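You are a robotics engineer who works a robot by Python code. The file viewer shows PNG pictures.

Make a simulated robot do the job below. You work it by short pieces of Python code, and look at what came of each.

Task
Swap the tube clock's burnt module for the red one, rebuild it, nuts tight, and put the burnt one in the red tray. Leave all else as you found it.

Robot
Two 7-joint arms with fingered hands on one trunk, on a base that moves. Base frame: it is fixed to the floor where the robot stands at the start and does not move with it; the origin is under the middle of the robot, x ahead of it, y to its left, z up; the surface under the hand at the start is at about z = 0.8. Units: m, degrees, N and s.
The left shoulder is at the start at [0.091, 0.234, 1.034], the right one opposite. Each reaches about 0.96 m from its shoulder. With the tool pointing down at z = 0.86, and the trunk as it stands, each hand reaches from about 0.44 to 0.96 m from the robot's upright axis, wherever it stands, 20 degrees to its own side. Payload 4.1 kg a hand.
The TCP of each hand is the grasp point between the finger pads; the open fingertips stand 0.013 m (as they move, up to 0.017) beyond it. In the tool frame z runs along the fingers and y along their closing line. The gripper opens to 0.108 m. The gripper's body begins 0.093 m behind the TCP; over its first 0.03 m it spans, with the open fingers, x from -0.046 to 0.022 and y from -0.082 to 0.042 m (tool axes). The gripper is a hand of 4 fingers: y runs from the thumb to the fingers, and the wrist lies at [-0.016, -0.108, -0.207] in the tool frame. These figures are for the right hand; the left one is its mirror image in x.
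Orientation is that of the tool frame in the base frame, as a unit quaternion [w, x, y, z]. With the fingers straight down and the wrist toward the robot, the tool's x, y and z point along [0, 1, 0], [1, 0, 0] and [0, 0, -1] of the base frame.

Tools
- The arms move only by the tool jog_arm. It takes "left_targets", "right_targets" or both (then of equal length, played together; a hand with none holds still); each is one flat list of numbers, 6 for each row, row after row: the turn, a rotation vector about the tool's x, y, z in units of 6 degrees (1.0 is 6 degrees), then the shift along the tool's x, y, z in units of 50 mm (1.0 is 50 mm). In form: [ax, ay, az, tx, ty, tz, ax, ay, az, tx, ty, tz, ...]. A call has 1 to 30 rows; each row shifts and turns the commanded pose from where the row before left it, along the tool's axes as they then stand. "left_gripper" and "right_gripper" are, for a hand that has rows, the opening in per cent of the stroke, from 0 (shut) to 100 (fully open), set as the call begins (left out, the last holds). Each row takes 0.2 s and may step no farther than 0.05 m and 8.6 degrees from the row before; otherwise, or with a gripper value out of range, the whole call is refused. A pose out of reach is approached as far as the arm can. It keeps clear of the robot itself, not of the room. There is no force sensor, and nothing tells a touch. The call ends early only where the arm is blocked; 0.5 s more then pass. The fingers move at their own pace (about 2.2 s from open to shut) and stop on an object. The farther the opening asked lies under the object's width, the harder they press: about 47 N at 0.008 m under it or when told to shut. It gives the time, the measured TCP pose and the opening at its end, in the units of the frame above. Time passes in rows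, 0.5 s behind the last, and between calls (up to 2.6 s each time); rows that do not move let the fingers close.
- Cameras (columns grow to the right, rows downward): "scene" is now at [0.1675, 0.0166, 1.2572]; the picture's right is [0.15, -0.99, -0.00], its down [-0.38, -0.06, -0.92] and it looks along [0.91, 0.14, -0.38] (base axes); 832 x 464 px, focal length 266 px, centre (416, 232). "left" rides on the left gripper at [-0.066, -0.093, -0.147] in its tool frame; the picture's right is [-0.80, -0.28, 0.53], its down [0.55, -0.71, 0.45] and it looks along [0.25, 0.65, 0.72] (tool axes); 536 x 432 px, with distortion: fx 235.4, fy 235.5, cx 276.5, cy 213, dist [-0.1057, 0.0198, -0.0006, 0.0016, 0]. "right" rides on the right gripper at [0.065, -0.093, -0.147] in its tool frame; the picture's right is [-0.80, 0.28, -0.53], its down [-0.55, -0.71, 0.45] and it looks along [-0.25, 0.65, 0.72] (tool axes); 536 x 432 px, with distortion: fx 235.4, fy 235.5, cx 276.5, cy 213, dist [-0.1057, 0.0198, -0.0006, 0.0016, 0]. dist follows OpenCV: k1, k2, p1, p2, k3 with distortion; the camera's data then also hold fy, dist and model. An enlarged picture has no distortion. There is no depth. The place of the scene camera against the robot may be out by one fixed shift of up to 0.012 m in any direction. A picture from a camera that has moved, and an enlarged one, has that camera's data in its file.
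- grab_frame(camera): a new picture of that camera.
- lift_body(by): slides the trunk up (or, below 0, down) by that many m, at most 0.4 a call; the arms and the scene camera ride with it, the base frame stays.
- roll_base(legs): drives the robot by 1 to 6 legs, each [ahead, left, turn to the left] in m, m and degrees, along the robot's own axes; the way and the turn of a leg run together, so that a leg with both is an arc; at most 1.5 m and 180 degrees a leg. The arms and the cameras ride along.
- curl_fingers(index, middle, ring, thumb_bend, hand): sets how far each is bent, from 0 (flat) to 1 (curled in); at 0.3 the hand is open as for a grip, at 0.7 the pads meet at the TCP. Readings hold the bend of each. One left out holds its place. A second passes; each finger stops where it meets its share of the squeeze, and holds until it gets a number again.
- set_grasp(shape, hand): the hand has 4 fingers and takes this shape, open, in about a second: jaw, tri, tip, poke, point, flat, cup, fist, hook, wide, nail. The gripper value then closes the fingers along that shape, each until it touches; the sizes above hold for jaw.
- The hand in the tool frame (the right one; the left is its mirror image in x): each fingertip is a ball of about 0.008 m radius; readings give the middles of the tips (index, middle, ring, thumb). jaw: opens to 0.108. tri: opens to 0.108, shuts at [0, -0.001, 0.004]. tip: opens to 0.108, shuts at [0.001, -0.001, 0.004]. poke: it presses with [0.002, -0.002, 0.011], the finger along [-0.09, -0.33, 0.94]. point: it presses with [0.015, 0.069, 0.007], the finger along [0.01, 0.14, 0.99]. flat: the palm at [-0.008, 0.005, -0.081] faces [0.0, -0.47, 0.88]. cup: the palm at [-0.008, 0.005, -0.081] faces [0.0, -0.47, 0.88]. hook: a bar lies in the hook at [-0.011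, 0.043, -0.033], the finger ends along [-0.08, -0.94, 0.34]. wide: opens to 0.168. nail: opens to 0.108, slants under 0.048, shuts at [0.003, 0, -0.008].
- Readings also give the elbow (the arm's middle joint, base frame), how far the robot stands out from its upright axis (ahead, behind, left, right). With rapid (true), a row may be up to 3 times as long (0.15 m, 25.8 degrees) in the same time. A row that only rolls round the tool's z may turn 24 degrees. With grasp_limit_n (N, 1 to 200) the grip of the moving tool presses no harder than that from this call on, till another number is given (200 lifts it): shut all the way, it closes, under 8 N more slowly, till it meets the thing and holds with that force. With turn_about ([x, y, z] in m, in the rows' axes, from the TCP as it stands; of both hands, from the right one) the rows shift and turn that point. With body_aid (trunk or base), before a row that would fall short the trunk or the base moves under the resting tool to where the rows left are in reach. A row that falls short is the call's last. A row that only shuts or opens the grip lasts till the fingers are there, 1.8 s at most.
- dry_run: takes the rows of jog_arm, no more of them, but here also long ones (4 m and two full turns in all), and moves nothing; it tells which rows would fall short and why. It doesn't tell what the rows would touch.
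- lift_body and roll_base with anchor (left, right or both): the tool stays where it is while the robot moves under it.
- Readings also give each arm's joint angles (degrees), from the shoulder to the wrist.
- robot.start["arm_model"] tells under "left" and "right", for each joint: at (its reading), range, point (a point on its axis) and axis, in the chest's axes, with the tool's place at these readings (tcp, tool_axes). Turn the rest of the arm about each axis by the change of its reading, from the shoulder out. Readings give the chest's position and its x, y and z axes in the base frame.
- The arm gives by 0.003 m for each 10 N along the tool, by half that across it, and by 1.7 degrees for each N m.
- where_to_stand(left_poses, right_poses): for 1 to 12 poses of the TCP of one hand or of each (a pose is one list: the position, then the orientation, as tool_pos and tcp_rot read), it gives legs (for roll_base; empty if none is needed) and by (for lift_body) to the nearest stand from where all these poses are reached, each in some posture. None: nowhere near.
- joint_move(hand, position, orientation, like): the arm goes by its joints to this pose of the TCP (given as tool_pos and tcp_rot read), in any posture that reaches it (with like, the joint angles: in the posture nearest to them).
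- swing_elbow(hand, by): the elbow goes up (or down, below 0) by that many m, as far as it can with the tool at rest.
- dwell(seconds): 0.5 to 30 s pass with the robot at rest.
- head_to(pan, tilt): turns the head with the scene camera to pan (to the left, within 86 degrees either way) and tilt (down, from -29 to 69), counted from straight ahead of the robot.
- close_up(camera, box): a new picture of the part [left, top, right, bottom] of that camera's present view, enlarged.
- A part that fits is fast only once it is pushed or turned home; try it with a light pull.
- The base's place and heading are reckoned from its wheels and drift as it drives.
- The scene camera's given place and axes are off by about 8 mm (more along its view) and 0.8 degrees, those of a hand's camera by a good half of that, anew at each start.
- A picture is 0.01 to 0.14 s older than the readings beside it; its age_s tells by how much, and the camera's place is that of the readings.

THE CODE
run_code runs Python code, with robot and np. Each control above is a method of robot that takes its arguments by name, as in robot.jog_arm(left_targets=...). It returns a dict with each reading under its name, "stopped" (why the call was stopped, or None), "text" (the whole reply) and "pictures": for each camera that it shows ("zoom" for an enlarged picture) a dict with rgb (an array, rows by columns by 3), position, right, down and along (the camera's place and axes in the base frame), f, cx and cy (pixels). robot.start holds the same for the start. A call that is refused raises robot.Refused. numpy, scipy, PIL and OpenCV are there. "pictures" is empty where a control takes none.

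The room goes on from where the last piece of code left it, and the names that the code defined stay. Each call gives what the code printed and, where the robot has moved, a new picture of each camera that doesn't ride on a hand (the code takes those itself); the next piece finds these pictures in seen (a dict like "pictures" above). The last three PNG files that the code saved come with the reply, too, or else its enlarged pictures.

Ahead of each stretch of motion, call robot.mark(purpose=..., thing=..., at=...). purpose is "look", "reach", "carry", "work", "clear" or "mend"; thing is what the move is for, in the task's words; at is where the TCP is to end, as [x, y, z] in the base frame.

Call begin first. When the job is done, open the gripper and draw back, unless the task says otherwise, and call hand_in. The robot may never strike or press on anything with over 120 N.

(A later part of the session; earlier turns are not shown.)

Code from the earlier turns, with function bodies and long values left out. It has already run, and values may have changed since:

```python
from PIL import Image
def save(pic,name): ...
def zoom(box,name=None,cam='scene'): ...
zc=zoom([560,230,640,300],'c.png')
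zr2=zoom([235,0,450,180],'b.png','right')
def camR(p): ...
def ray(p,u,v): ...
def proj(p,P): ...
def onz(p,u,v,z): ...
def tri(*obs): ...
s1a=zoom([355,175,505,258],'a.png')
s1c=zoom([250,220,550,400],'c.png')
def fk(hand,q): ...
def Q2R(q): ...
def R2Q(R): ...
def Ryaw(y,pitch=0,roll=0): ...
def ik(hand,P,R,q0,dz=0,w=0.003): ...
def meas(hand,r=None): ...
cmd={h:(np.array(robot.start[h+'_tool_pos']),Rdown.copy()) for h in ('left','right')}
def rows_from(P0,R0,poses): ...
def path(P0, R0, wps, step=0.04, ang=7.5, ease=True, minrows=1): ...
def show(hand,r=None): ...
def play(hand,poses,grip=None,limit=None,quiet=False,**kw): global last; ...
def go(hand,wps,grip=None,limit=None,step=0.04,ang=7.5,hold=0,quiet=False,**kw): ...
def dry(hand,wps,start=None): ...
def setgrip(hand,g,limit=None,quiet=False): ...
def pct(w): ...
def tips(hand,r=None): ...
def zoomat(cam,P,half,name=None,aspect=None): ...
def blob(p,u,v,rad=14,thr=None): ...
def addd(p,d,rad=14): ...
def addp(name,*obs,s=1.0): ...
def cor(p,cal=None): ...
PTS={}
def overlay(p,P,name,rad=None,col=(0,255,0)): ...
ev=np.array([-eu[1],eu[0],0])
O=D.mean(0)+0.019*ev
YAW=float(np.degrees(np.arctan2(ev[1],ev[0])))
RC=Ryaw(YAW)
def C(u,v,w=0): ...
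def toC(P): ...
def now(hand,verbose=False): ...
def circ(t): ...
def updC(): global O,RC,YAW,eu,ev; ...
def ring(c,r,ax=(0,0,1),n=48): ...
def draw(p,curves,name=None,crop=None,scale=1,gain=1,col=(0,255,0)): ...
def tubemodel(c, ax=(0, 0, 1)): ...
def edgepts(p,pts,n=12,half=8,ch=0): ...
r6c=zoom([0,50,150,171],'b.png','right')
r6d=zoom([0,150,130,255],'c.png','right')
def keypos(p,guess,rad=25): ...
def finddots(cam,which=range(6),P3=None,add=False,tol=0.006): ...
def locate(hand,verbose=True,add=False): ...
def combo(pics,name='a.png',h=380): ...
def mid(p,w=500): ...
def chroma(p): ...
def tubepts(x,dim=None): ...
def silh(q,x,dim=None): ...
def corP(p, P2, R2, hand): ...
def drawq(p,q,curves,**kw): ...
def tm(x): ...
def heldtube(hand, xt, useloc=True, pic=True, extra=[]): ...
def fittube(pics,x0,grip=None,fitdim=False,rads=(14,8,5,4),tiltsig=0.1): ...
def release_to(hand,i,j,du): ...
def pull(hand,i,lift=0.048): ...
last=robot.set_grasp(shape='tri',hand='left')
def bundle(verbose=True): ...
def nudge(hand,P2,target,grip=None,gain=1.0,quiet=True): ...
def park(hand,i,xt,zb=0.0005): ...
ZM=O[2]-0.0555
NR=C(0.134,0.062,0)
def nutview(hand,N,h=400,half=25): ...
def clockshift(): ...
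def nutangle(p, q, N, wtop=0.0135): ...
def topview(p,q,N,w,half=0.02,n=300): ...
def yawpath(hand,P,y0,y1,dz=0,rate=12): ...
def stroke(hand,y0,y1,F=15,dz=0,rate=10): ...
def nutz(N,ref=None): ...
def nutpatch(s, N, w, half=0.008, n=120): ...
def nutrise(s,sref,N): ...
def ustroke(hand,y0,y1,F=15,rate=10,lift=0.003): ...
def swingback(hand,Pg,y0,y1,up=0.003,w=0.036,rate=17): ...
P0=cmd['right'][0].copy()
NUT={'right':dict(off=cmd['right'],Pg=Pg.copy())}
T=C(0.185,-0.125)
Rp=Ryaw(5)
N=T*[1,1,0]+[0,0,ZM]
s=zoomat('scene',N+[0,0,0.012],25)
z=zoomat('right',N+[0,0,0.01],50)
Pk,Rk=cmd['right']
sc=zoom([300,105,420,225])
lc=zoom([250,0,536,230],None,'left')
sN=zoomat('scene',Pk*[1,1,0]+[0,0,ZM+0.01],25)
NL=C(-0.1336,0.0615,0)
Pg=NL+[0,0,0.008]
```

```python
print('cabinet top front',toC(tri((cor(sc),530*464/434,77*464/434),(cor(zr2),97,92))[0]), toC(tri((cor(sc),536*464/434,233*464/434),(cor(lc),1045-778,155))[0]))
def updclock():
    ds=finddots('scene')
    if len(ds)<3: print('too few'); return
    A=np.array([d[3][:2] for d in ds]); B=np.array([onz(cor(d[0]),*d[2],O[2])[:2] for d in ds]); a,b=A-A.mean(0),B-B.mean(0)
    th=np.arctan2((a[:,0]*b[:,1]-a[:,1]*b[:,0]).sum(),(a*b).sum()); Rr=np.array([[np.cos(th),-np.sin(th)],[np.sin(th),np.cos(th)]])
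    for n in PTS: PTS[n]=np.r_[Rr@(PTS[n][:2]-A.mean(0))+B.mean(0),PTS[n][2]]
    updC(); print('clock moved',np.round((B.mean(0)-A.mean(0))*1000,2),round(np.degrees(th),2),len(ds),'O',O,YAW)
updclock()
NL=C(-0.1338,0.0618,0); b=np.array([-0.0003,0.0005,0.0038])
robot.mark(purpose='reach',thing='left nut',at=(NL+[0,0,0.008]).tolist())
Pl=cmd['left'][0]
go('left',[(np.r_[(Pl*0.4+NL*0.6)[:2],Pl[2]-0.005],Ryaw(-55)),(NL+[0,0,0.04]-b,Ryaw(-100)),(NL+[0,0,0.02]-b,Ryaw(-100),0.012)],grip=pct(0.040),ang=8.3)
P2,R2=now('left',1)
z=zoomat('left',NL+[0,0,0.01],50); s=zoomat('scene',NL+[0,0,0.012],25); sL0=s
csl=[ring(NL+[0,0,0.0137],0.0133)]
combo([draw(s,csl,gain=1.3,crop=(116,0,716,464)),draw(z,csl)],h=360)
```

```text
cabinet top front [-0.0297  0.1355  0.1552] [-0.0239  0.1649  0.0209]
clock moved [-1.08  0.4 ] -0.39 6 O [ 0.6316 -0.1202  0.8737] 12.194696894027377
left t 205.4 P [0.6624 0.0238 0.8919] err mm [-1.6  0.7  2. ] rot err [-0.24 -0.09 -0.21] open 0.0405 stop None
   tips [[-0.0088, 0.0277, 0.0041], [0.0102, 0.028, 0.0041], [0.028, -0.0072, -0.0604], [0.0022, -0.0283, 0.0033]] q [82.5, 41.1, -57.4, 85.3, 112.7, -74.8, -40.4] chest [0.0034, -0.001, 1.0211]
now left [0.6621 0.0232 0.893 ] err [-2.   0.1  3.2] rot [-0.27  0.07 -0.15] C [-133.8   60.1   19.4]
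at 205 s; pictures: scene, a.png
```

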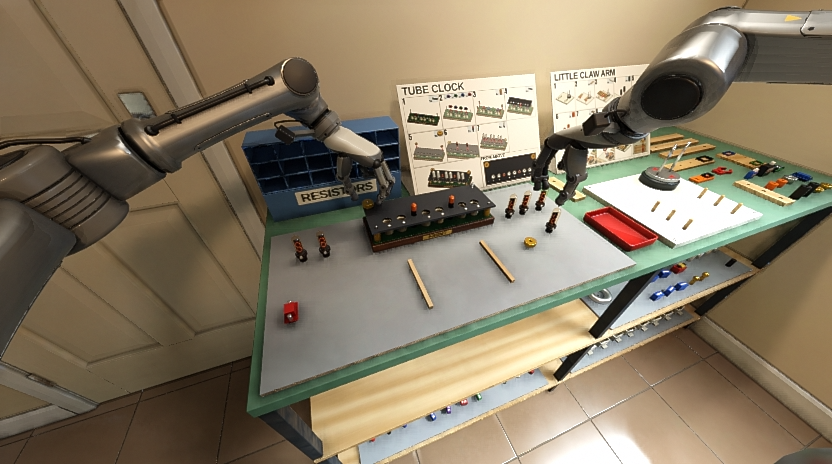

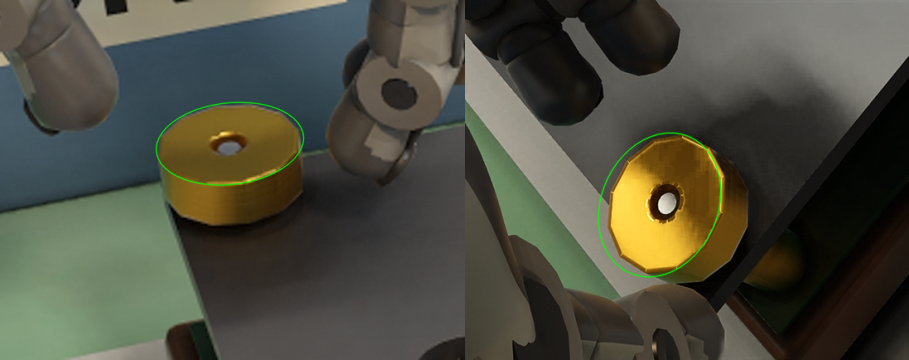

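```python
b=np.array([-0.0013,0.0003,0.0032])
PgL=NL+[0,0,0.0068]-b
go('left',[(PgL,Ryaw(-100),0.005)]); now('left',1)
s1_=zoomat('scene',NL+[0,0,0.012],25)
r=setgrip('left',0,limit=15); print(circ(r['left_fingertips'])); now('left',1)
s2_=zoomat('scene',NL+[0,0,0.012],25); z=zoomat('left',NL+[0,0,0.01],50)
combo([draw(s,[],gain=1.3,crop=(116,40,716,400)) for s in (s1_,s2_)]+[z],h=300)
```

```text
left t 206.5 P [0.6631 0.0245 0.881 ] err mm [-1.9  1.2  3.7] rot err [-0.24 -0.09 -0.1 ] open 0.0405 stop None
   tips [[-0.0088, 0.0277, 0.0041], [0.0102, 0.028, 0.0041], [0.028, -0.0072, -0.0604], [0.0022, -0.0283, 0.0033]] q [81.5, 40.9, -57.6, 85.4, 111.9, -74.2, -40.8] chest [0.0033, -0.001, 1.0211]
now left [0.6635 0.0244 0.881 ] err [-1.5  1.1  3.8] rot [-0.22 -0.03 -0.07] C [-134.6   61.7    7.4]
left t 208.4 P [0.6632 0.0243 0.8809] err mm [-1.8  1.   3.6] rot err [-0.24 -0.09 -0.1 ] open 0.0185 stop None
   tips [[-0.0105, 0.0156, 0.004], [0.0094, 0.0161, 0.0041], [0.0266, -0.0066, -0.0645], [-0.0001, -0.0184, 0.0025]] q [81.4, 40.9, -57.6, 85.4, 111.9, -74.2, -40.8] chest [0.0032, -0.0011, 1.0211]
(array([-0.0002,  0.0002]), np.float64(0.018573508063398032))
now left [0.6635 0.0241 0.8809] err [-1.5  0.8  3.6] rot [-0.25 -0.02 -0.04] C [-134.4   61.7    7.2]
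at 208 s; pictures: scene, a.png
```

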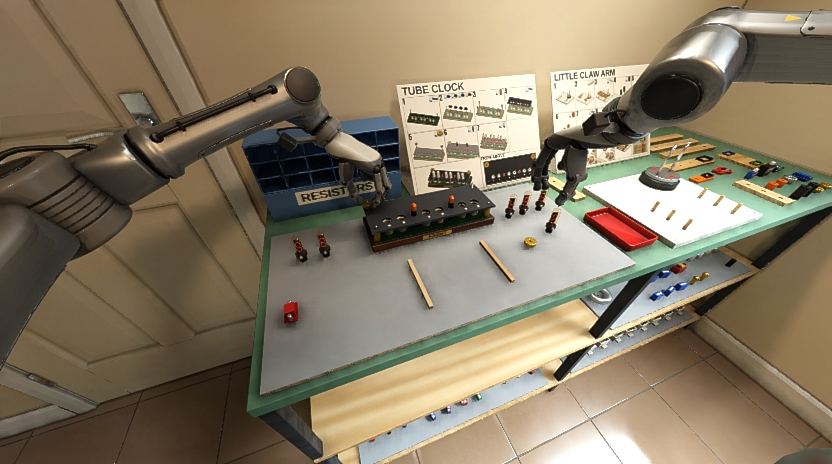

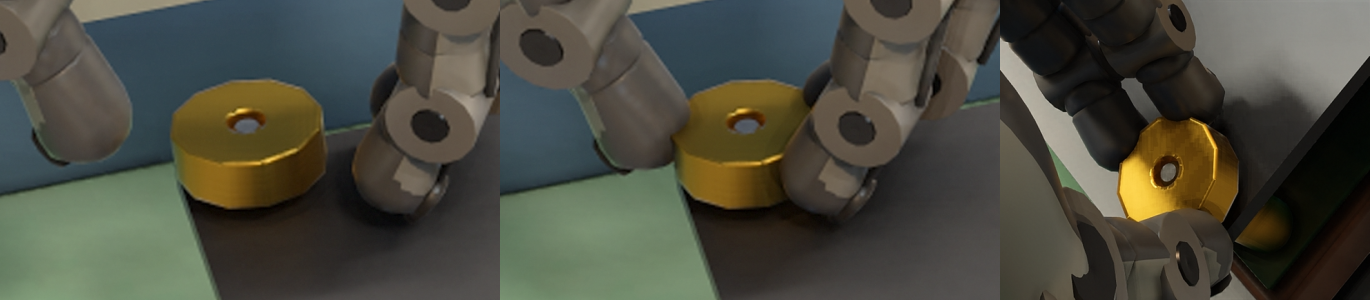

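```python
robot.mark(purpose='work',thing='unscrew the left nut',at=PgL.tolist())
z0=z
play('left',yawpath('left',PgL,-100,-80,0,rate=6),quiet=True); print(circ(last['left_fingertips']))
z1_=zoomat('left',NL+[0,0,0.01],50)
play('left',yawpath('left',PgL,-80,80,0.0005,rate=8.4)); print(circ(last['left_fingertips'])); now('left',1)
z2_=zoomat('left',NL+[0,0,0.01],50); s=zoomat('scene',NL+[0,0,0.012],25); print(nutrise(s,sL0,NL))
clockshift()
combo([topview(z,cor(z),NL,0.0135) for z in (z0,z1_,z2_)]+[mid(s)],h=300)
```

```text
(array([-0.0005,  0.0001]), np.float64(0.018485929284128823))
left t 214.6 P [0.6625 0.0246 0.8812] err mm [-2.5  1.3  3.4] rot err [0.   0.   0.13] open 0.0183 stop None
   tips [[-0.0105, 0.0156, 0.004], [0.0088, 0.0155, 0.0043], [0.0277, -0.0051, -0.071], [-0.0004, -0.0184, 0.0011]] q [109.5, 24.5, -96.7, 84.9, 98.7, -105.0, 156.1] chest [0.0033, -0.0011, 1.0165]
(array([-0.0009, -0.0001]), np.float64(0.018350128591743713))
now left [0.6638 0.0255 0.8807] err [-1.2  2.2  2.9] rot [ 0.13 -0.03  0.25] C [-135.6   62.3    7. ]
(0.4, 0.0, 0.9)
clock dots shift uv [(0, [0.0, 0.0]), (1, [0.0, 0.0]), (2, [-0.0, 0.1]), (3, [0.0, 0.0]), (4, [-0.1, -0.1]), (5, [-0.1, -0.1])]
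at 215 s; pictures: scene, a.png
```

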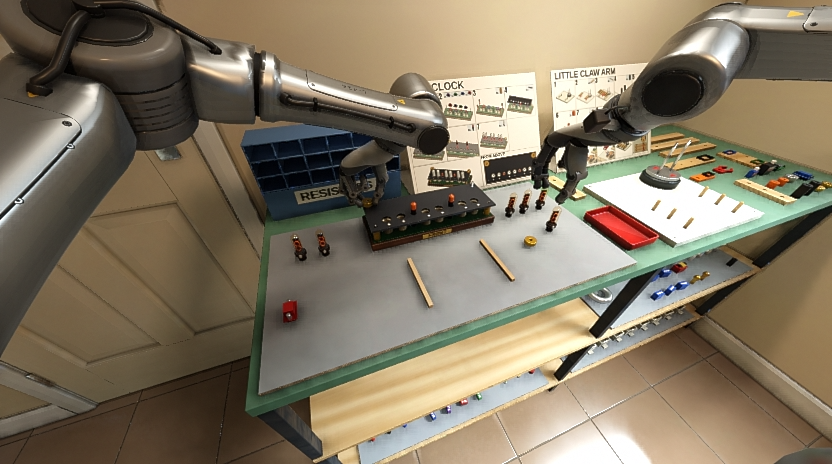

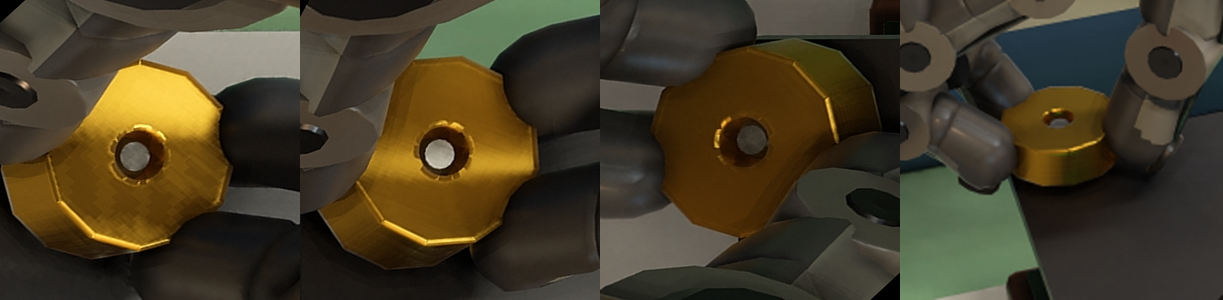

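```python
totL=180; prev=0.4; shots=[]
PgL=PgL+[0,-0.0004,0.0005]
for k in range(6):
    PgL=PgL+[0,0,0.0003]
    swingback('left',PgL,80,-100,up=0.002)
    r=setgrip('left',0,limit=15,quiet=True); c=circ(r['left_fingertips']); print('grip',np.round(c[0]*1000,1),round(c[1]*1000,1),end=' ')
    if not 0.0158<c[1]<0.0205: raise RuntimeError('bad grip')
    play('left',yawpath('left',PgL,-100,80,0,rate=12),quiet=True); totL+=180
    s=zoomat('scene',NL+[0,0,0.012],25); shots.append(s); rise=nutrise(s,sL0,NL); print(totL,rise,np.round(circ(last['left_fingertips'])[0]*1000,1)); now('left',1)
    if abs(rise[0]-prev-0.4)>0.6 or rise[2]<0.5: break
    prev=rise[0]
clockshift()
combo([draw(s,csl,crop=(266,80,566,380),gain=1.5) for s in shots[-3:]],h=300)
```

```text
grip [ 1.2 -0.2] 18.2 360 (1.2, 0.13, 0.9) [0.2 0.2]
now left [0.6633 0.0253 0.8796] err [-1.7  2.4  1.6] rot [0.28 0.17 0.11] C [-135.5   61.8    6. ]
grip [ 0.4 -0.4] 17.7 540 (1.6, 0.13, 0.84) [-0.2  0.8]
now left [0.6637 0.0249 0.8824] err [-1.3  2.   4. ] rot [ 0.27 -0.26  0.25] C [-135.    62.     8.7]
grip [ 0.1 -1.7] 18.2 720 (2.13, 0.13, 0.87) [ 0.1 -0.4]
now left [0.6654 0.0249 0.8813] err [0.4 1.9 2.6] rot [-0.12 -0.27  0.24] C [-134.7   63.7    7.6]
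grip [-0.6 -0.5] 17.9 900 (2.53, 0.13, 0.84) [ 0.5 -0.5]
now left [0.6652 0.0244 0.8813] err [0.2 1.5 2.4] rot [-0.17 -0.43  0.37] C [-134.3   63.4    7.7]
grip [-0.9 -1.7] 18.7 1080 (2.93, 0.13, 0.83) [-2.1 -1.1]
now left [0.6635 0.0265 0.8806] err [-1.5  3.6  1.4] rot [ 0.39 -0.09  0.11] C [-136.6   62.2    7. ]
grip [-1.5 -1.3] 18.9 1260 (3.6, 0.53, 0.79) [-1.   0.1]
now left [0.6623 0.0252 0.8818] err [-2.7  2.3  2.2] rot [-0.15 -0.21  0.23] C [-135.7   60.7    8.1]
clock dots shift uv [(0, [0.1, 0.1]), (1, [0.0, 0.2]), (2, [0.1, 0.1]), (3, [0.1, -0.0]), (4, [0.0, -0.1]), (5, [0.0, -0.1])]
at 275 s; pictures: scene, a.png
```

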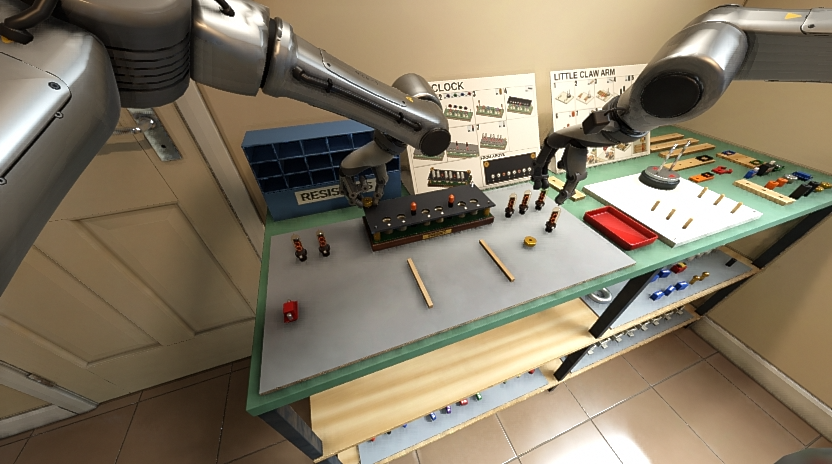

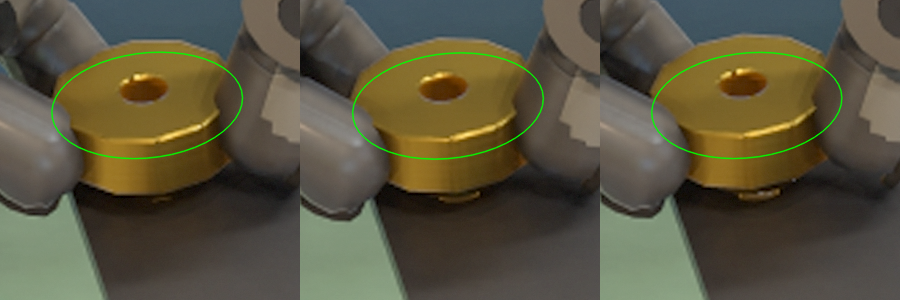

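```python
go('left',[(PgL+[0,0,0.0035],Ryaw(80))],step=0.002,quiet=True); now('left',1)
s=zoomat('scene',NL+[0,0,0.012],25); rise=nutrise(s,sL0,NL); print(rise)
combo([draw(s,csl,crop=(266,50,566,350),gain=1.5)],h=250)
```

```text
now left [0.6648 0.0246 0.8826] err [-0.2  1.6 -0.5] rot [-0.03 -0.07  0.18] C [-134.5   63.1    8.9]
(4.4, 0.67, 0.79)
at 276 s; pictures: scene, a.png
```

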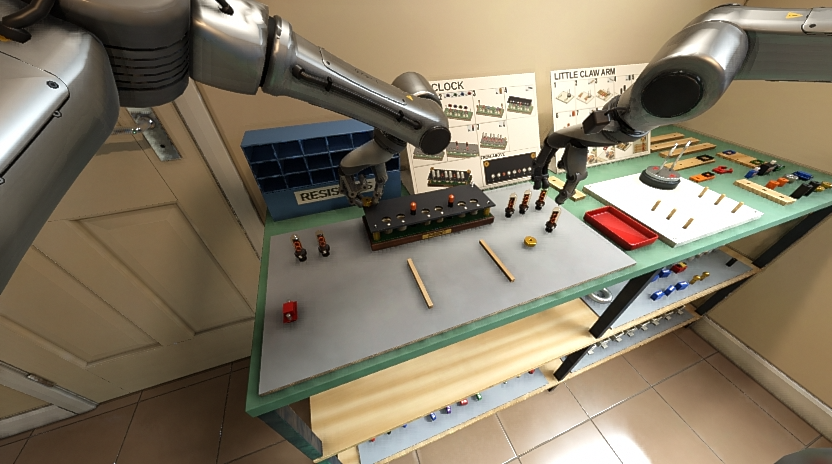

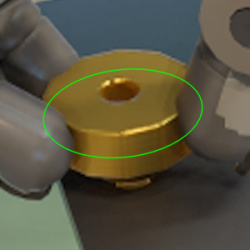

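```python
clockshift()
PgL=PgL+[0,0,0.0005]
go('left',[(PgL+[0,0,0.001],Ryaw(80))],quiet=True)
swingback('left',PgL,80,-100,up=0.001)
ustroke('left',-100,80,rate=12,lift=0.0035); totL+=180
now('left',1)
s=zoomat('scene',NL+[0,0,0.012],25); rise=nutrise(s,sL0,NL); print(rise); clockshift()
combo([draw(s,csl,crop=(266,50,566,350),gain=1.5)],h=250)
```

```text
clock dots shift uv [(0, [-0.1, 1.4]), (1, [-0.1, 1.2]), (2, [-0.0, 0.8]), (3, [0.0, 0.6]), (4, [-0.1, 0.3]), (5, [-0.1, 0.0])]
grip [ 2.1 -0.4] 18.2 after [ 1.7 -0.2] 17.7
now left [0.666  0.0256 0.8843] err [1.  2.7 0.8] rot [ 0.3  -0.02  0.21] C [-135.2   64.5   10.7]
(4.0, -0.27, 0.84)
clock dots shift uv [(0, [-0.3, 0.7]), (1, [-0.3, 0.6]), (2, [-0.3, 0.4]), (3, [-0.2, 0.3]), (4, [-0.4, 0.3]), (5, [-0.4, 0.2])]
at 286 s; pictures: scene, a.png
```

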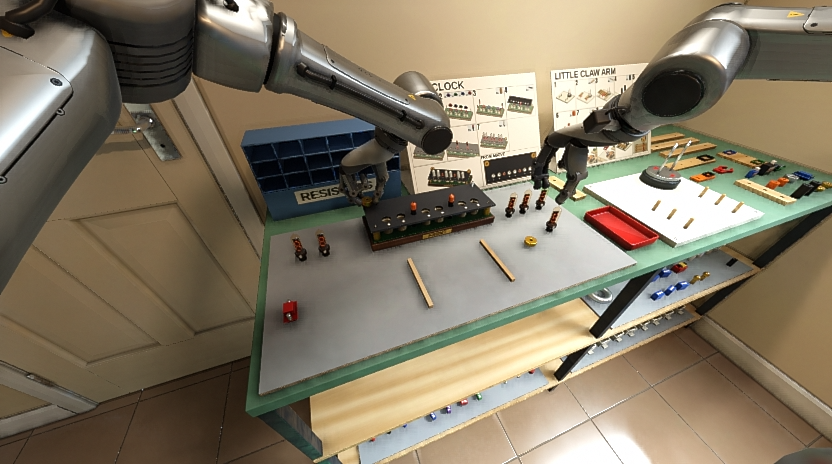

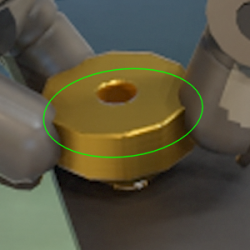

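```python
PgL=PgL+[0,-0.0005,0.0004]
go('left',[(PgL+[0,0,0.001],Ryaw(80))],quiet=True)
swingback('left',PgL,80,-100,up=0.001)
ustroke('left',-100,80,rate=12,lift=0.0035); totL+=180
now('left',1)
s=zoomat('scene',NL+[0,0,0.012],25); rise=nutrise(s,sL0,NL); print(rise); clockshift()
combo([draw(s,csl,crop=(266,50,566,350),gain=1.5)],h=250)
```

```text
grip [-1.3 -1. ] 18.7 after [-1.6 -0.1] 17.8
now left [0.6646 0.0255 0.885 ] err [-0.4  3.1  1. ] rot [-0.02  0.13  0.17] C [-135.4   63.1   11.3]
(4.8, 0.13, 0.82)
clock dots shift uv [(0, [-0.3, 0.4]), (1, [-0.2, 0.3]), (2, [-0.3, 0.4]), (3, [-0.2, 0.2]), (4, [-0.3, 0.1]), (5, [-0.3, 0.1])]
at 297 s; pictures: scene, a.png
```

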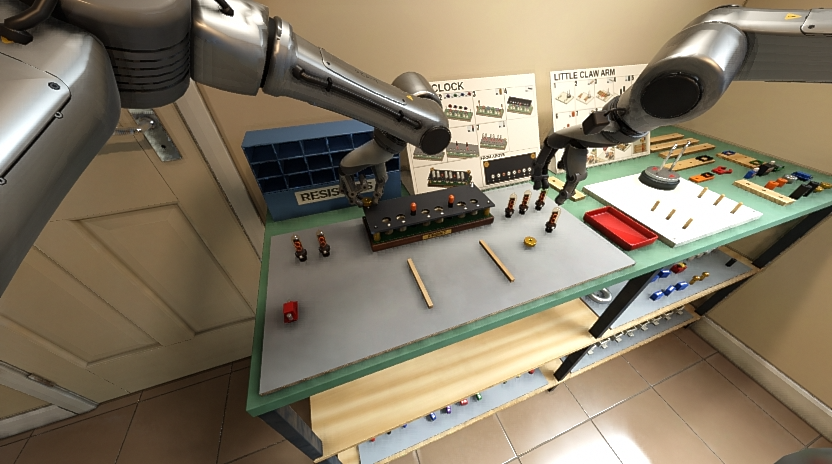

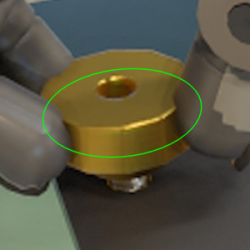

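```python
go('left',[(cmd['left'][0]+[0,0,0.003],Ryaw(80))],step=0.0015,quiet=True); now('left',1)
s=zoomat('scene',NL+[0,0,0.012],25); rise=nutrise(s,sL0,NL); print(rise); clockshift()
combo([draw(s,csl,crop=(266,50,566,350),gain=1.5)],h=250)
```

```text
now left [0.664  0.0248 0.8874] err [-1.   2.4  0.5] rot [0.07 0.01 0.19] C [-134.9   62.3   13.8]
(8.13, 0.53, 0.82)
clock dots shift uv [(0, [-0.2, 0.3]), (1, [-0.2, 0.3]), (2, [-0.3, 0.3]), (3, [-0.3, 0.3]), (4, [-0.3, 0.1]), (5, [-0.3, 0.1])]
at 298 s; pictures: scene, a.png
```

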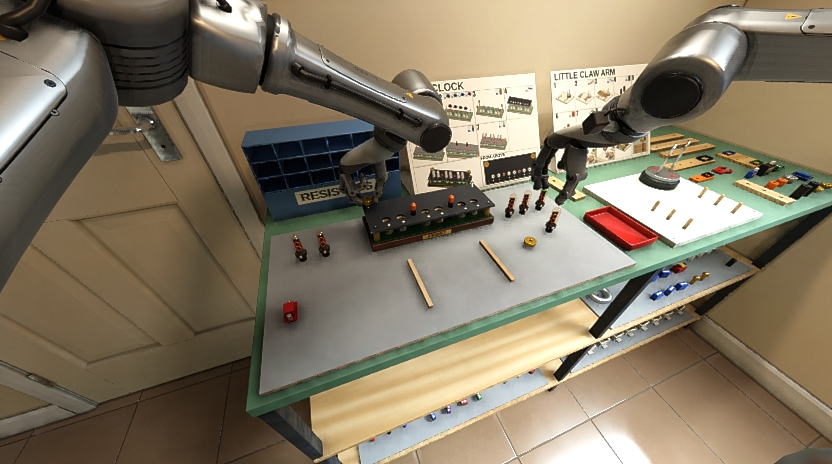

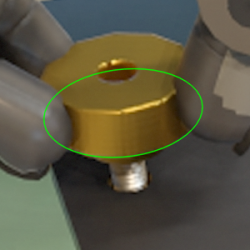

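```python
P0=cmd['left'][0].copy(); NUT['left']=dict(off=cmd['left'],Pg=PgL.copy())
T=C(-0.197,-0.095); T[2]=ZM+0.0072-0.0035
robot.mark(purpose='carry',thing='left nut, to the mat',at=T.tolist())
Rp=Ryaw(20)
go('left',[(P0+[0,0,0.012],Ryaw(80),0.005),(P0+[0,0,0.03],Ryaw(80),0.015),(np.r_[T[:2]+0.02*ev[:2],0.912],Rp),(T+[0,0,0.05],Rp),(T+[0,0,0.008],Rp,0.022),(T,Rp,0.004)],ang=8.3)
now('left',1); print(circ(last['left_fingertips']))
N=T*[1,1,0]+[0,0,ZM]
s=zoomat('scene',N+[0,0,0.012],25); z=zoomat('left',N+[0,0,0.01],50)
combo([draw(s,[ring(N+[0,0,0.0137],0.0133)],gain=1.3,crop=(166,0,666,464)),z],h=300)
```

```text
left t 302.7 P [0.4971 0.0509 0.8231] err mm [-0.  -1.4  1.2] rot err [0.13 0.19 0.27] open 0.0172 stop None
   tips [[-0.0096, 0.0151, 0.0035], [0.0106, 0.0131, 0.0048], [0.0269, -0.0043, -0.0712], [0.0004, -0.0195, 0.0027]] q [116.9, 41.2, -113.5, 141.4, 63.4, -77.6, 147.8] chest [0.004, -0.0015, 1.0179]
now left [0.4971 0.0517 0.824 ] err [-0.  -0.6  2.1] rot [-0.1   0.07  0.36] C [-196.5  -95.2  -49.7]
(array([-0.001 , -0.0012]), np.float64(0.018391454424976042))
at 303 s; pictures: scene, a.png
```

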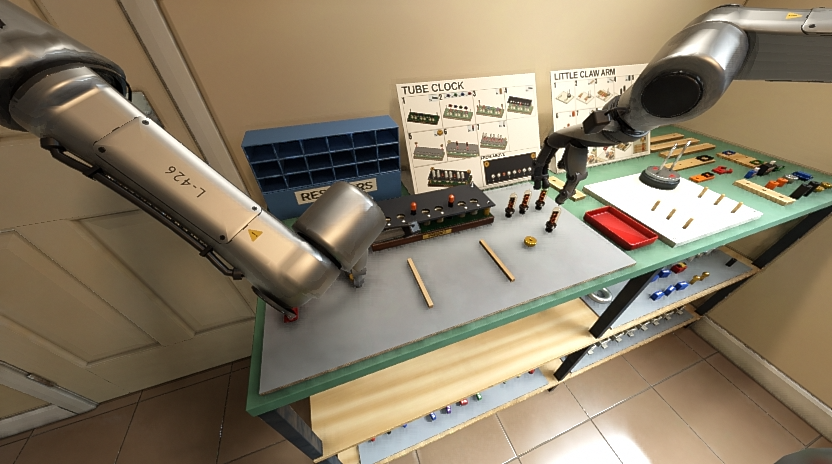

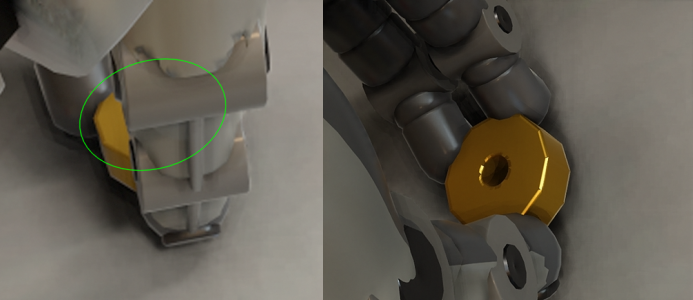

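```python
NUT['left']['park']=cmd['left']; Pk,Rk=cmd['left']
robot.mark(purpose='clear',thing='left nut',at=(Pk+[0,0,0.09]).tolist())
setgrip('left',pct(0.038),quiet=True)
zc['cam']='scene'
zm0=zoomat('scene',[0.449,0.163,0.83],25)
for z in (0.835,0.84): print('module top',onz(cor(s1c),133,225,z))
M0=np.array([0.443,0.160,0.84])
for y in (-77,103):
    for dz in (0.0,0.08):
        poses=path(*cmd['left'],[(Pk+[0,0,0.09],Rk),(M0+[0,0,0.08],Ryaw(y)),(M0+[0,0,dz-0.005],Ryaw(y))],0.1,15,False); print(y,dz,robot.dry_run(left_targets=rows_from(*cmd['left'],poses))['text'].split('\n')[0][:300])
print('plate BR',toC(onz(cor(r6c),400.5,178.5,O[2])),toC(onz(cor(r6c),400.5,197.5,O[2]-0.004)),'FR',toC(onz(cor(r6d),146.5,268.5,O[2])))
Image.fromarray(np.zeros((8,8,3),np.uint8)).save('a.png')
```

```text
module top [0.4375 0.1583 0.835 ]
module top [0.4339 0.1561 0.84  ]
-77 0.0 left hand would fall short: row 3, 4, 5, 6, 7, 8, 9 (row 3: joint 3, 4 at its end (1 is at the shoulder); short by 0.013 m and 11.0 degrees; another posture of the arm reaches the last pose; with body_aid the robot looks for a place from which the rows are in reach)
-77 0.08 left hand would fall short: row 3, 4, 5, 6, 7, 8, 9 (row 3: joint 3, 4 at its end (1 is at the shoulder); short by 0.013 m and 11.0 degrees; another posture of the arm reaches the last pose; with body_aid the robot looks for a place from which the rows are in reach)
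103 0.0 every row is in reach
103 0.08 every row is in reach
plate BR [0.1457 0.075  0.    ] [ 0.1463  0.0733 -0.004 ] FR [ 0.1468 -0.0287  0.    ]
at 304 s; pictures: scene, a.png
```

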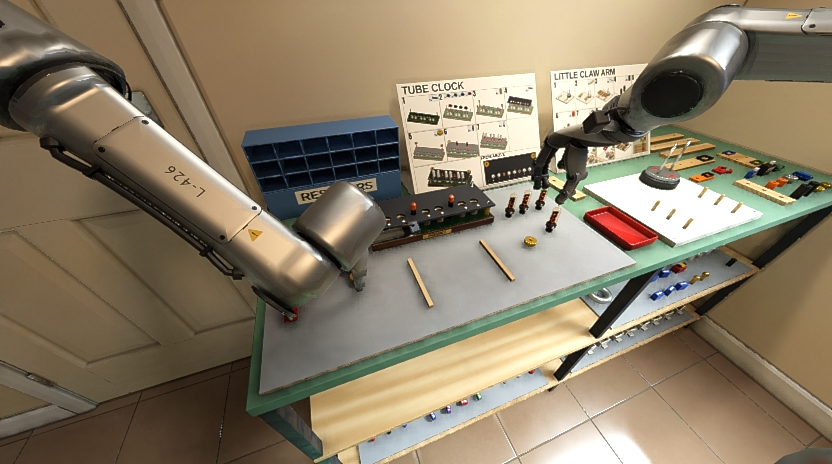

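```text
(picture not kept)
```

```python
go('left',[(Pk+[0,0,0.03],Rk,0.015),(Pk+[0,0,0.085],Rk),([0.49,0.15,0.94],Ryaw(45))])
updclock()
GP=C(-0.008,0.022,-0.002)
robot.mark(purpose='reach',thing='cover plate',at=GP.tolist())
last=robot.set_grasp(shape='wide',hand='right'); print(last['right_fingertips'],last['right_opening'])
go('right',[(GP+[0,0,0.055],RC)],grip=80)
P2,R2=locate('right')
z=zoomat('right',GP+[0,0,0.02],130); s=zoomat('scene',GP+[0,0,0.03],70)
combo([z,s],h=400)
```

```text
left t 306.3 P [0.4878 0.1502 0.9444] err mm [-2.2  0.2  4.4] rot err [-0.04 -0.11 -0.13] open 0.0396 stop None
   tips [[-0.0095, 0.0261, 0.0045], [0.008, 0.0258, 0.0037], [0.0261, -0.0085, -0.059], [0.0017, -0.0277, 0.0026]] q [132.2, 57.4, -110.0, 143.1, 91.9, -84.2, 147.2] chest [0.0038, -0.0012, 1.0181]
clock moved [0.21 0.27] -0.07 6 O [ 0.6318 -0.12    0.8737] 12.12363230083832
[[0.0081, 0.0912, -0.0185], [-0.0098, 0.0875, -0.0153], [-0.0275, 0.0874, -0.0198], [-0.0094, -0.0897, -0.0162]] 0.1568
right t 309.5 P [ 0.6489 -0.1091  0.926 ] err mm [-2.7 -1.6 -0.7] rot err [-0.18  0.14  0.38] open 0.137 stop None
   tips [[0.0074, 0.0743, -0.0036], [-0.0109, 0.0766, -0.0041], [-0.028, 0.0758, -0.0079], [-0.0089, -0.075, -0.004]] q [111.7, 59.2, -99.9, 97.2, -93.1, 53.3, -126.6] chest [0.0043, -0.0011, 1.0174]
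locate right [0, 1, 2, 3, 5] corr [ 0.6 -0.8  0.2] [ 0.   -0.   -0.09] res 0.3 C [-7.  20.3 53.9] vs cmd [-1.4 -1.4  0.9]
at 309 s; pictures: scene, a.png
```

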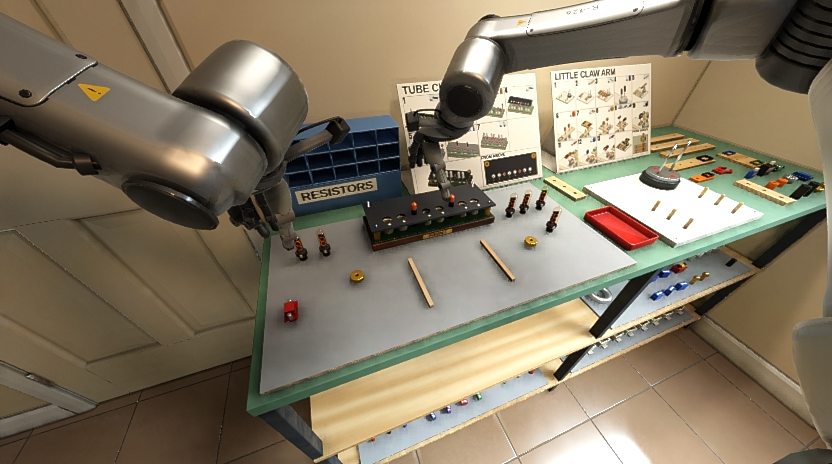

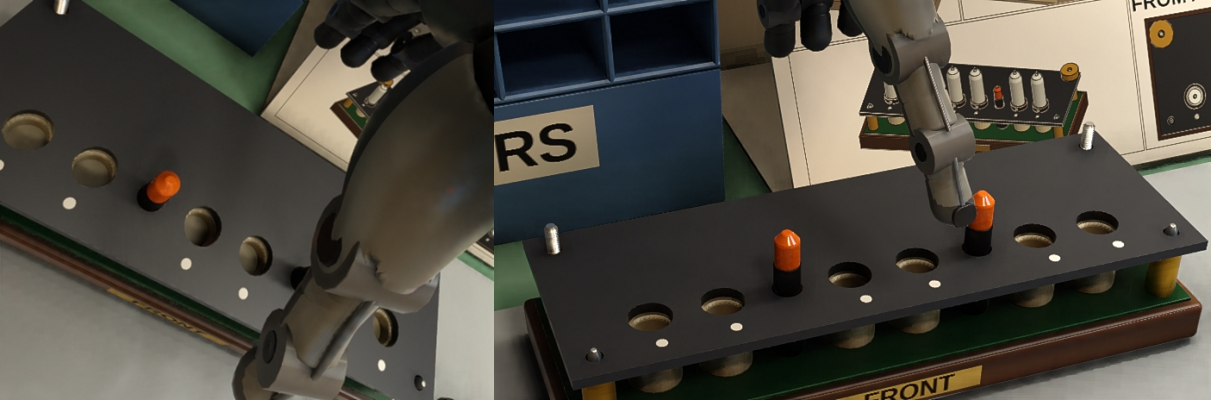

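```python
b=np.array([-0.001,-0.0008,0.0008])
GP=C(-0.008,0.022,-0.007)
go('right',[(GP-b,RC,0.018)],grip=74)
P2,R2=locate('right')
s0_=zoomat('scene',GP+[0,0,0.01],50)
r=setgrip('right',0,limit=20); print(r['right_bend'])
P2,R2=locate('right'); clockshift()
z=zoomat('right',GP+[0,0,0.0],130); s=zoomat('scene',GP+[0,0,0.01],50)
combo([z,mid(s,600)],h=400)
```

```text
right t 310.8 P [ 0.6502 -0.1066  0.866 ] err mm [-2.4  0.1  0.1] rot err [-0.18  0.14  0.54] open 0.1239 stop None
   tips [[0.0082, 0.0699, -0.0003], [-0.0096, 0.0697, 0.0], [-0.0277, 0.0701, -0.0051], [-0.0079, -0.0686, -0.0031]] q [108.0, 56.7, -102.7, 98.9, -100.2, 48.9, -119.9] chest [0.0046, -0.001, 1.0179]
locate right [0, 1, 2, 4, 5] corr [ 0.6 -1.  -0.1] [ 0.03  0.   -0.01] res 0.4 C [-8.9 22.2 -7.1] vs cmd [-1.   0.1  0.7]
right t 312.5 P [ 0.6506 -0.1066  0.8674] err mm [-2.   0.1  1.5] rot err [-0.2   0.31  0.38] open 0.1012 stop None
   tips [[0.0084, 0.0559, 0.0047], [-0.0096, 0.0565, 0.0046], [-0.0272, 0.0575, 0.0001], [-0.0072, -0.0577, 0.0029]] q [108.0, 56.7, -102.6, 98.6, -99.7, 49.2, -120.3] chest [0.0045, -0.0009, 1.0179]
[0.34, 0.34, 0.34, 0.31]
locate right [0, 1, 2, 4, 5] corr [ 3.2 -0.  -0.2] [0.01 0.   0.06] res 0.9 C [-8.6 23.6 -5.7] vs cmd [0.4 0.2 2.1]
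clock dots shift uv [(0, [-0.1, -1.4]), (1, [-0.0, -1.4]), (2, [-0.1, -1.2]), (3, [0.0, -1.2]), (4, [-0.1, -1.1]), (5, [-0.1, -1.0])]
at 313 s; pictures: scene, a.png
```

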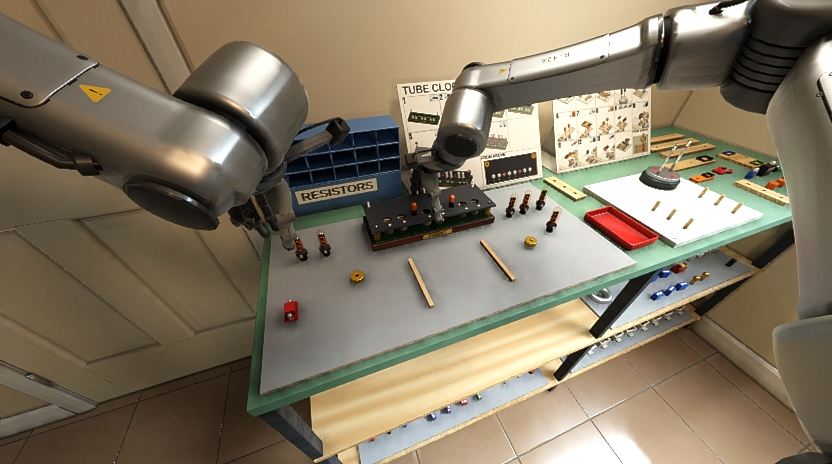

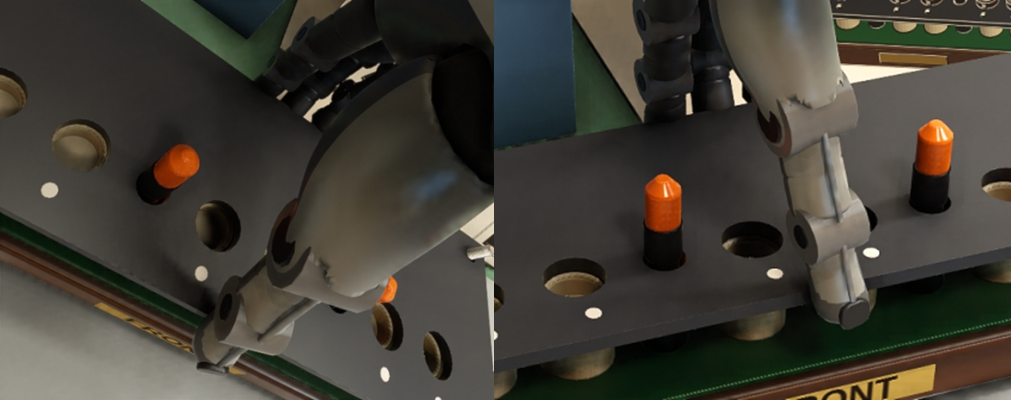

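```python
PL=dict(grip=cmd['right'],tips=last['right_fingertips'])
P0=cmd['right'][0]+0.0007*ev
sref=zoom([355,175,505,258]); sref['cam']='scene'
robot.mark(purpose='work',thing='lift the cover plate off its posts',at=(P0+[0,0,0.05]).tolist())
go('right',[(P0+[0,0,0.009],RC)],step=0.003); now('right',1)
s=zoom([355,175,505,258]); s['cam']='scene'
marks=[PTS[n] for n in ('lamp1','lamp2','nutL','nutR','pinFL','pinFR')]
draw(s,marks,'a.png',gain=1.4)
```

```text
right t 314.0 P [ 0.6535 -0.1082  0.8792] err mm [ 0.2 -1.6  4.3] rot err [-0.48  0.68  0.7 ] open 0.0958 stop None
   tips [[0.0088, 0.0516, 0.0044], [-0.0103, 0.0522, 0.0057], [-0.0275, 0.0515, 0.0006], [-0.0045, -0.0404, 0.0061]] q [108.5, 57.0, -102.1, 97.6, -97.5, 49.8, -123.1] chest [0.0046, 0.0002, 1.0183]
now right [ 0.6538 -0.1072  0.8799] err [ 0.5 -0.6  5.1] rot [-0.34  0.68  0.8 ] C [-7.9 24.2  6.3]
at 314 s; pictures: scene, a.png
```

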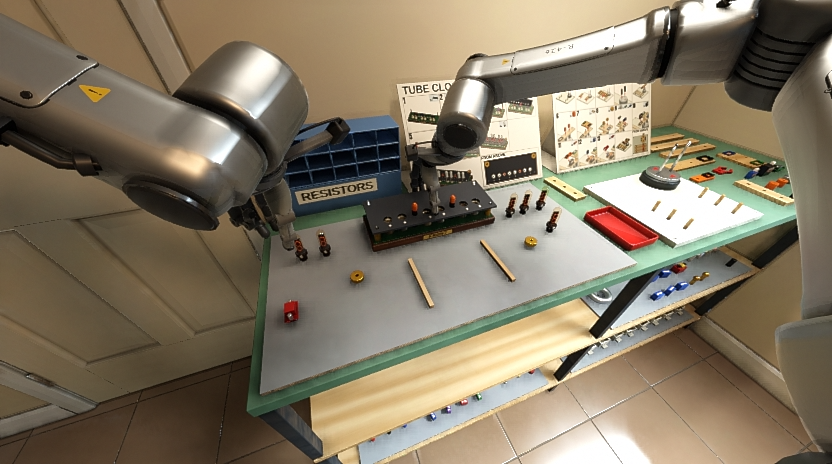

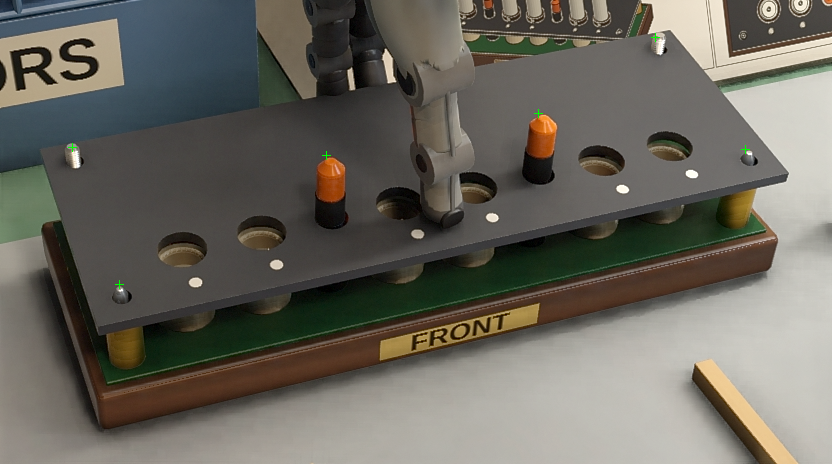

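```python
robot.mark(purpose='mend',thing='cover plate, grip it deeper',at=C(-0.008,0.022,-0.019).tolist())
setgrip('right',74); now('right',1)
s=zoom([355,175,505,258]); s['cam']='scene'
clockshift()
draw(s,marks,'a.png',gain=1.4)
```

```text
right t 315.0 P [ 0.6515 -0.107   0.8747] err mm [-1.8 -0.4 -0.2] rot err [-0.18  0.14  0.47] open 0.125 stop None
   tips [[0.0094, 0.0699, -0.0006], [-0.0086, 0.0703, 0.0001], [-0.0269, 0.0707, -0.0055], [-0.0078, -0.0697, -0.0025]] q [108.5, 57.1, -102.3, 98.5, -99.0, 49.5, -121.2] chest [0.0044, 0.0001, 1.0181]
now right [ 0.6525 -0.1087  0.8757] err [-0.8 -2.1  0.8] rot [-0.13  0.11  0.29] C [-6.7 22.6  2. ]
clock dots shift uv [(0, [0.2, -2.0]), (1, [0.2, -2.0]), (2, [0.2, -1.9]), (4, [0.1, -1.7]), (5, [0.1, -1.6])]
at 315 s; pictures: scene, a.png
```

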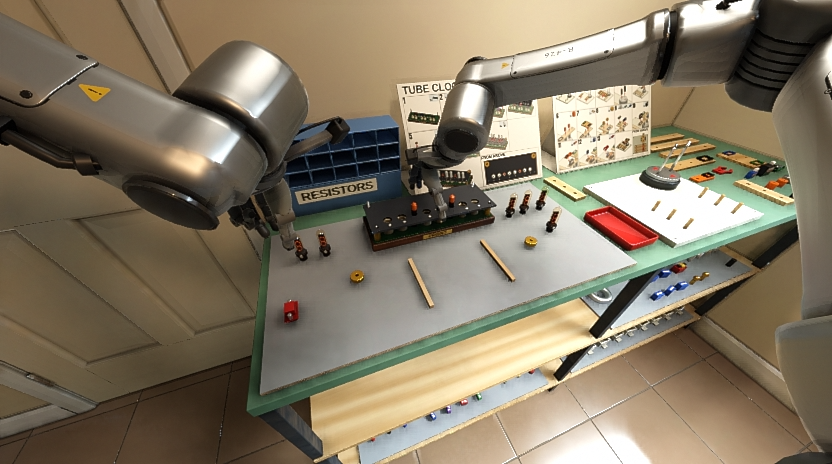

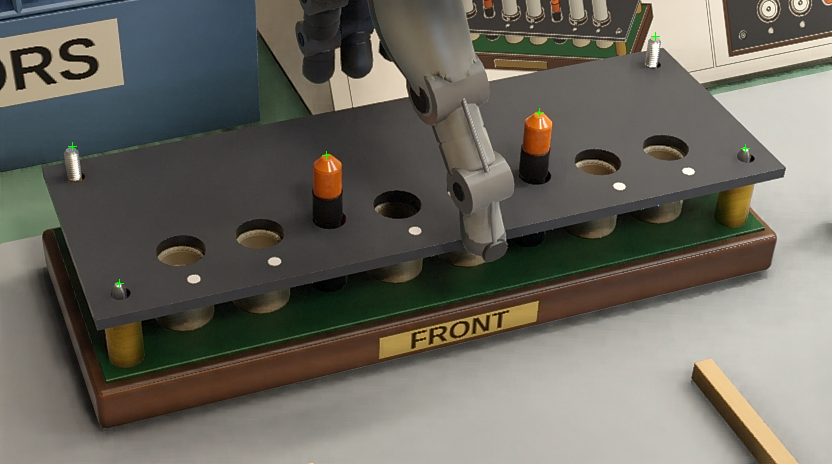

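```python
pcb=tri((cor(r6d),200.5,344.5),(cor(s1a),763,228)); print('pcb corner',toC(pcb[0]),pcb[1])
GP=C(-0.008,0.0205,-0.018); b=np.array([-0.001,-0.0005,0.0008])
go('right',[(GP-b,RC,0.008)])
now('right',1)
r=setgrip('right',0,limit=20); print(r['right_bend'])
now('right',1); clockshift()
z=zoomat('right',C(0,-0.03,-0.01),70); s=zoomat('scene',C(0,0,0.0),35)
combo([z,s],h=400)
```

```text
pcb corner [ 0.1451 -0.0268 -0.0347] [0.0001, 0.0001]
right t 316.1 P [ 0.6489 -0.1082  0.8555] err mm [-2.3 -0.8  0.6] rot err [-0.18  0.14  0.38] open 0.1254 stop None
   tips [[0.0096, 0.0688, -0.0016], [-0.0086, 0.0703, 0.0001], [-0.0269, 0.0707, -0.0055], [-0.0075, -0.0699, -0.0027]] q [107.0, 56.6, -102.7, 99.5, -101.8, 48.6, -118.6] chest [0.0045, 0.0, 1.0182]
now right [ 0.6493 -0.1086  0.8559] err [-1.8 -1.3  1.1] rot [-0.13  0.15  0.32] C [ -7.4  19.5 -17.7]
right t 317.4 P [ 0.6494 -0.1081  0.8555] err mm [-1.8 -0.7  0.6] rot err [-0.18  0.14  0.47] open 0.1053 stop None
   tips [[0.0093, 0.0637, 0.0034], [-0.0101, 0.0539, 0.0045], [-0.0272, 0.058, -0.0001], [-0.0082, -0.0625, 0.0014]] q [107.0, 56.6, -102.7, 99.4, -101.7, 48.6, -118.8] chest [0.0048, 0.0002, 1.0182]
[0.3, 0.36, 0.34, 0.31]
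now right [ 0.6498 -0.1085  0.8559] err [-1.4 -1.2  1. ] rot [-0.17  0.18  0.37] C [ -7.4  20.  -17.8]
clock dots shift uv [(0, [0.2, -2.0]), (1, [0.2, -1.9]), (2, [0.1, -1.9]), (4, [0.2, -1.7]), (5, [0.2, -1.7])]
at 317 s; pictures: scene, a.png
```

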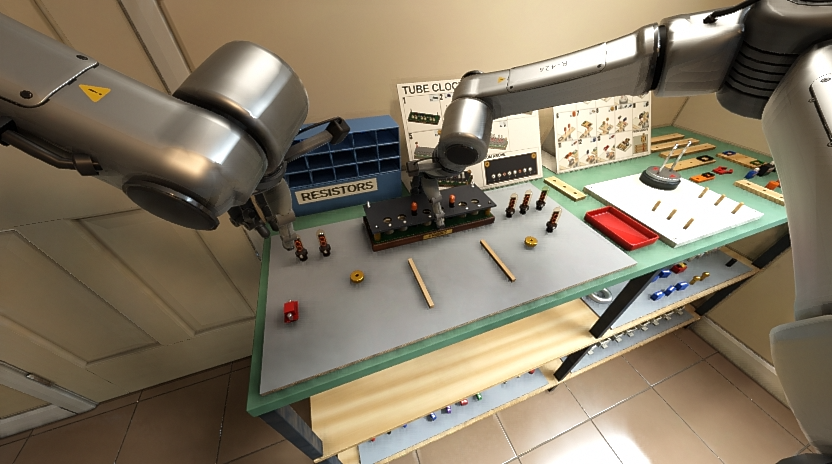

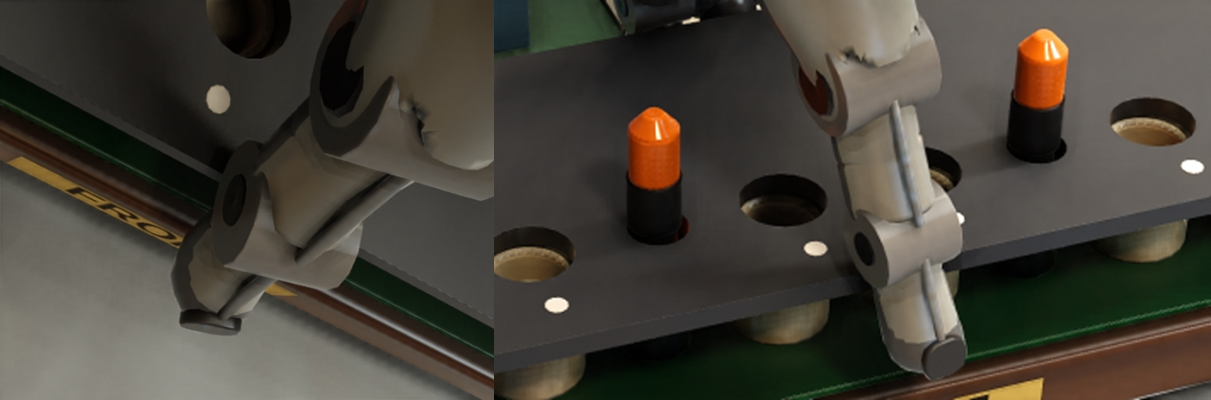

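```python
def platepose(guess_dP,hand='right',verbose=True):
    # dots on the moved plate, from hand and scene cameras -> triangulated
    P3=[PTS['dot%d'%i]+guess_dP for i in range(6)]
    dh={d[1]:d for d in finddots(hand,P3=P3,tol=0.008)}; dsn={d[1]:d for d in finddots('scene',P3=P3,tol=0.008)}
    out={}
    for i in dh:
        if i in dsn:
            X,e=tri((cor(dh[i][0]),*dh[i][2]),(cor(dsn[i][0]),*dsn[i][2])); out[i]=X
            if verbose: print(i,np.round((toC(X)-toC(PTS['dot%d'%i]))*1000,1),e)
    return out,dh,dsn
PL=dict(grip=cmd['right'],tips=last['right_fingertips'])
P0=cmd['right'][0]+0.0006*ev
robot.mark(purpose='work',thing='lift the cover plate off its posts',at=(P0+[0,0,0.05]).tolist())
go('right',[(P0+[0,0,0.008],RC)],step=0.002); now('right',1)
platepose(np.array([-0.001,0,0.007]))
s=zoom([355,175,505,258]); s['cam']='scene'
draw(s,marks,'a.png',gain=1.4)
```

```text
right t 319.1 P [ 0.65   -0.1081  0.8637] err mm [-1.8 -0.9  0.8] rot err [-0.11  0.23  0.22] open 0.1014 stop None
   tips [[0.008, 0.0605, 0.0046], [-0.0097, 0.0535, 0.005], [-0.0271, 0.0559, 0.0], [-0.0069, -0.0589, 0.0026]] q [107.5, 56.9, -102.3, 99.1, -100.6, 49.1, -119.6] chest [0.0051, 0.0001, 1.0182]
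now right [ 0.6509 -0.1082  0.8642] err [-0.9 -0.9  1.3] rot [0.04 0.31 0.23] C [-7.6 21.1 -9.5]
0 [ 0.2 -1.8  0.1] [0.0002, 0.0002]
1 [ 0.3 -1.7  0.3] [0.0003, 0.0003]
2 [ 0.2 -1.9  0.7] [0.0003, 0.0003]
4 [-0.2 -2.1  1.5] [0.0004, 0.0004]
5 [-0.4 -2.1  1.7] [0.0003, 0.0003]
at 319 s; pictures: scene, a.png
```

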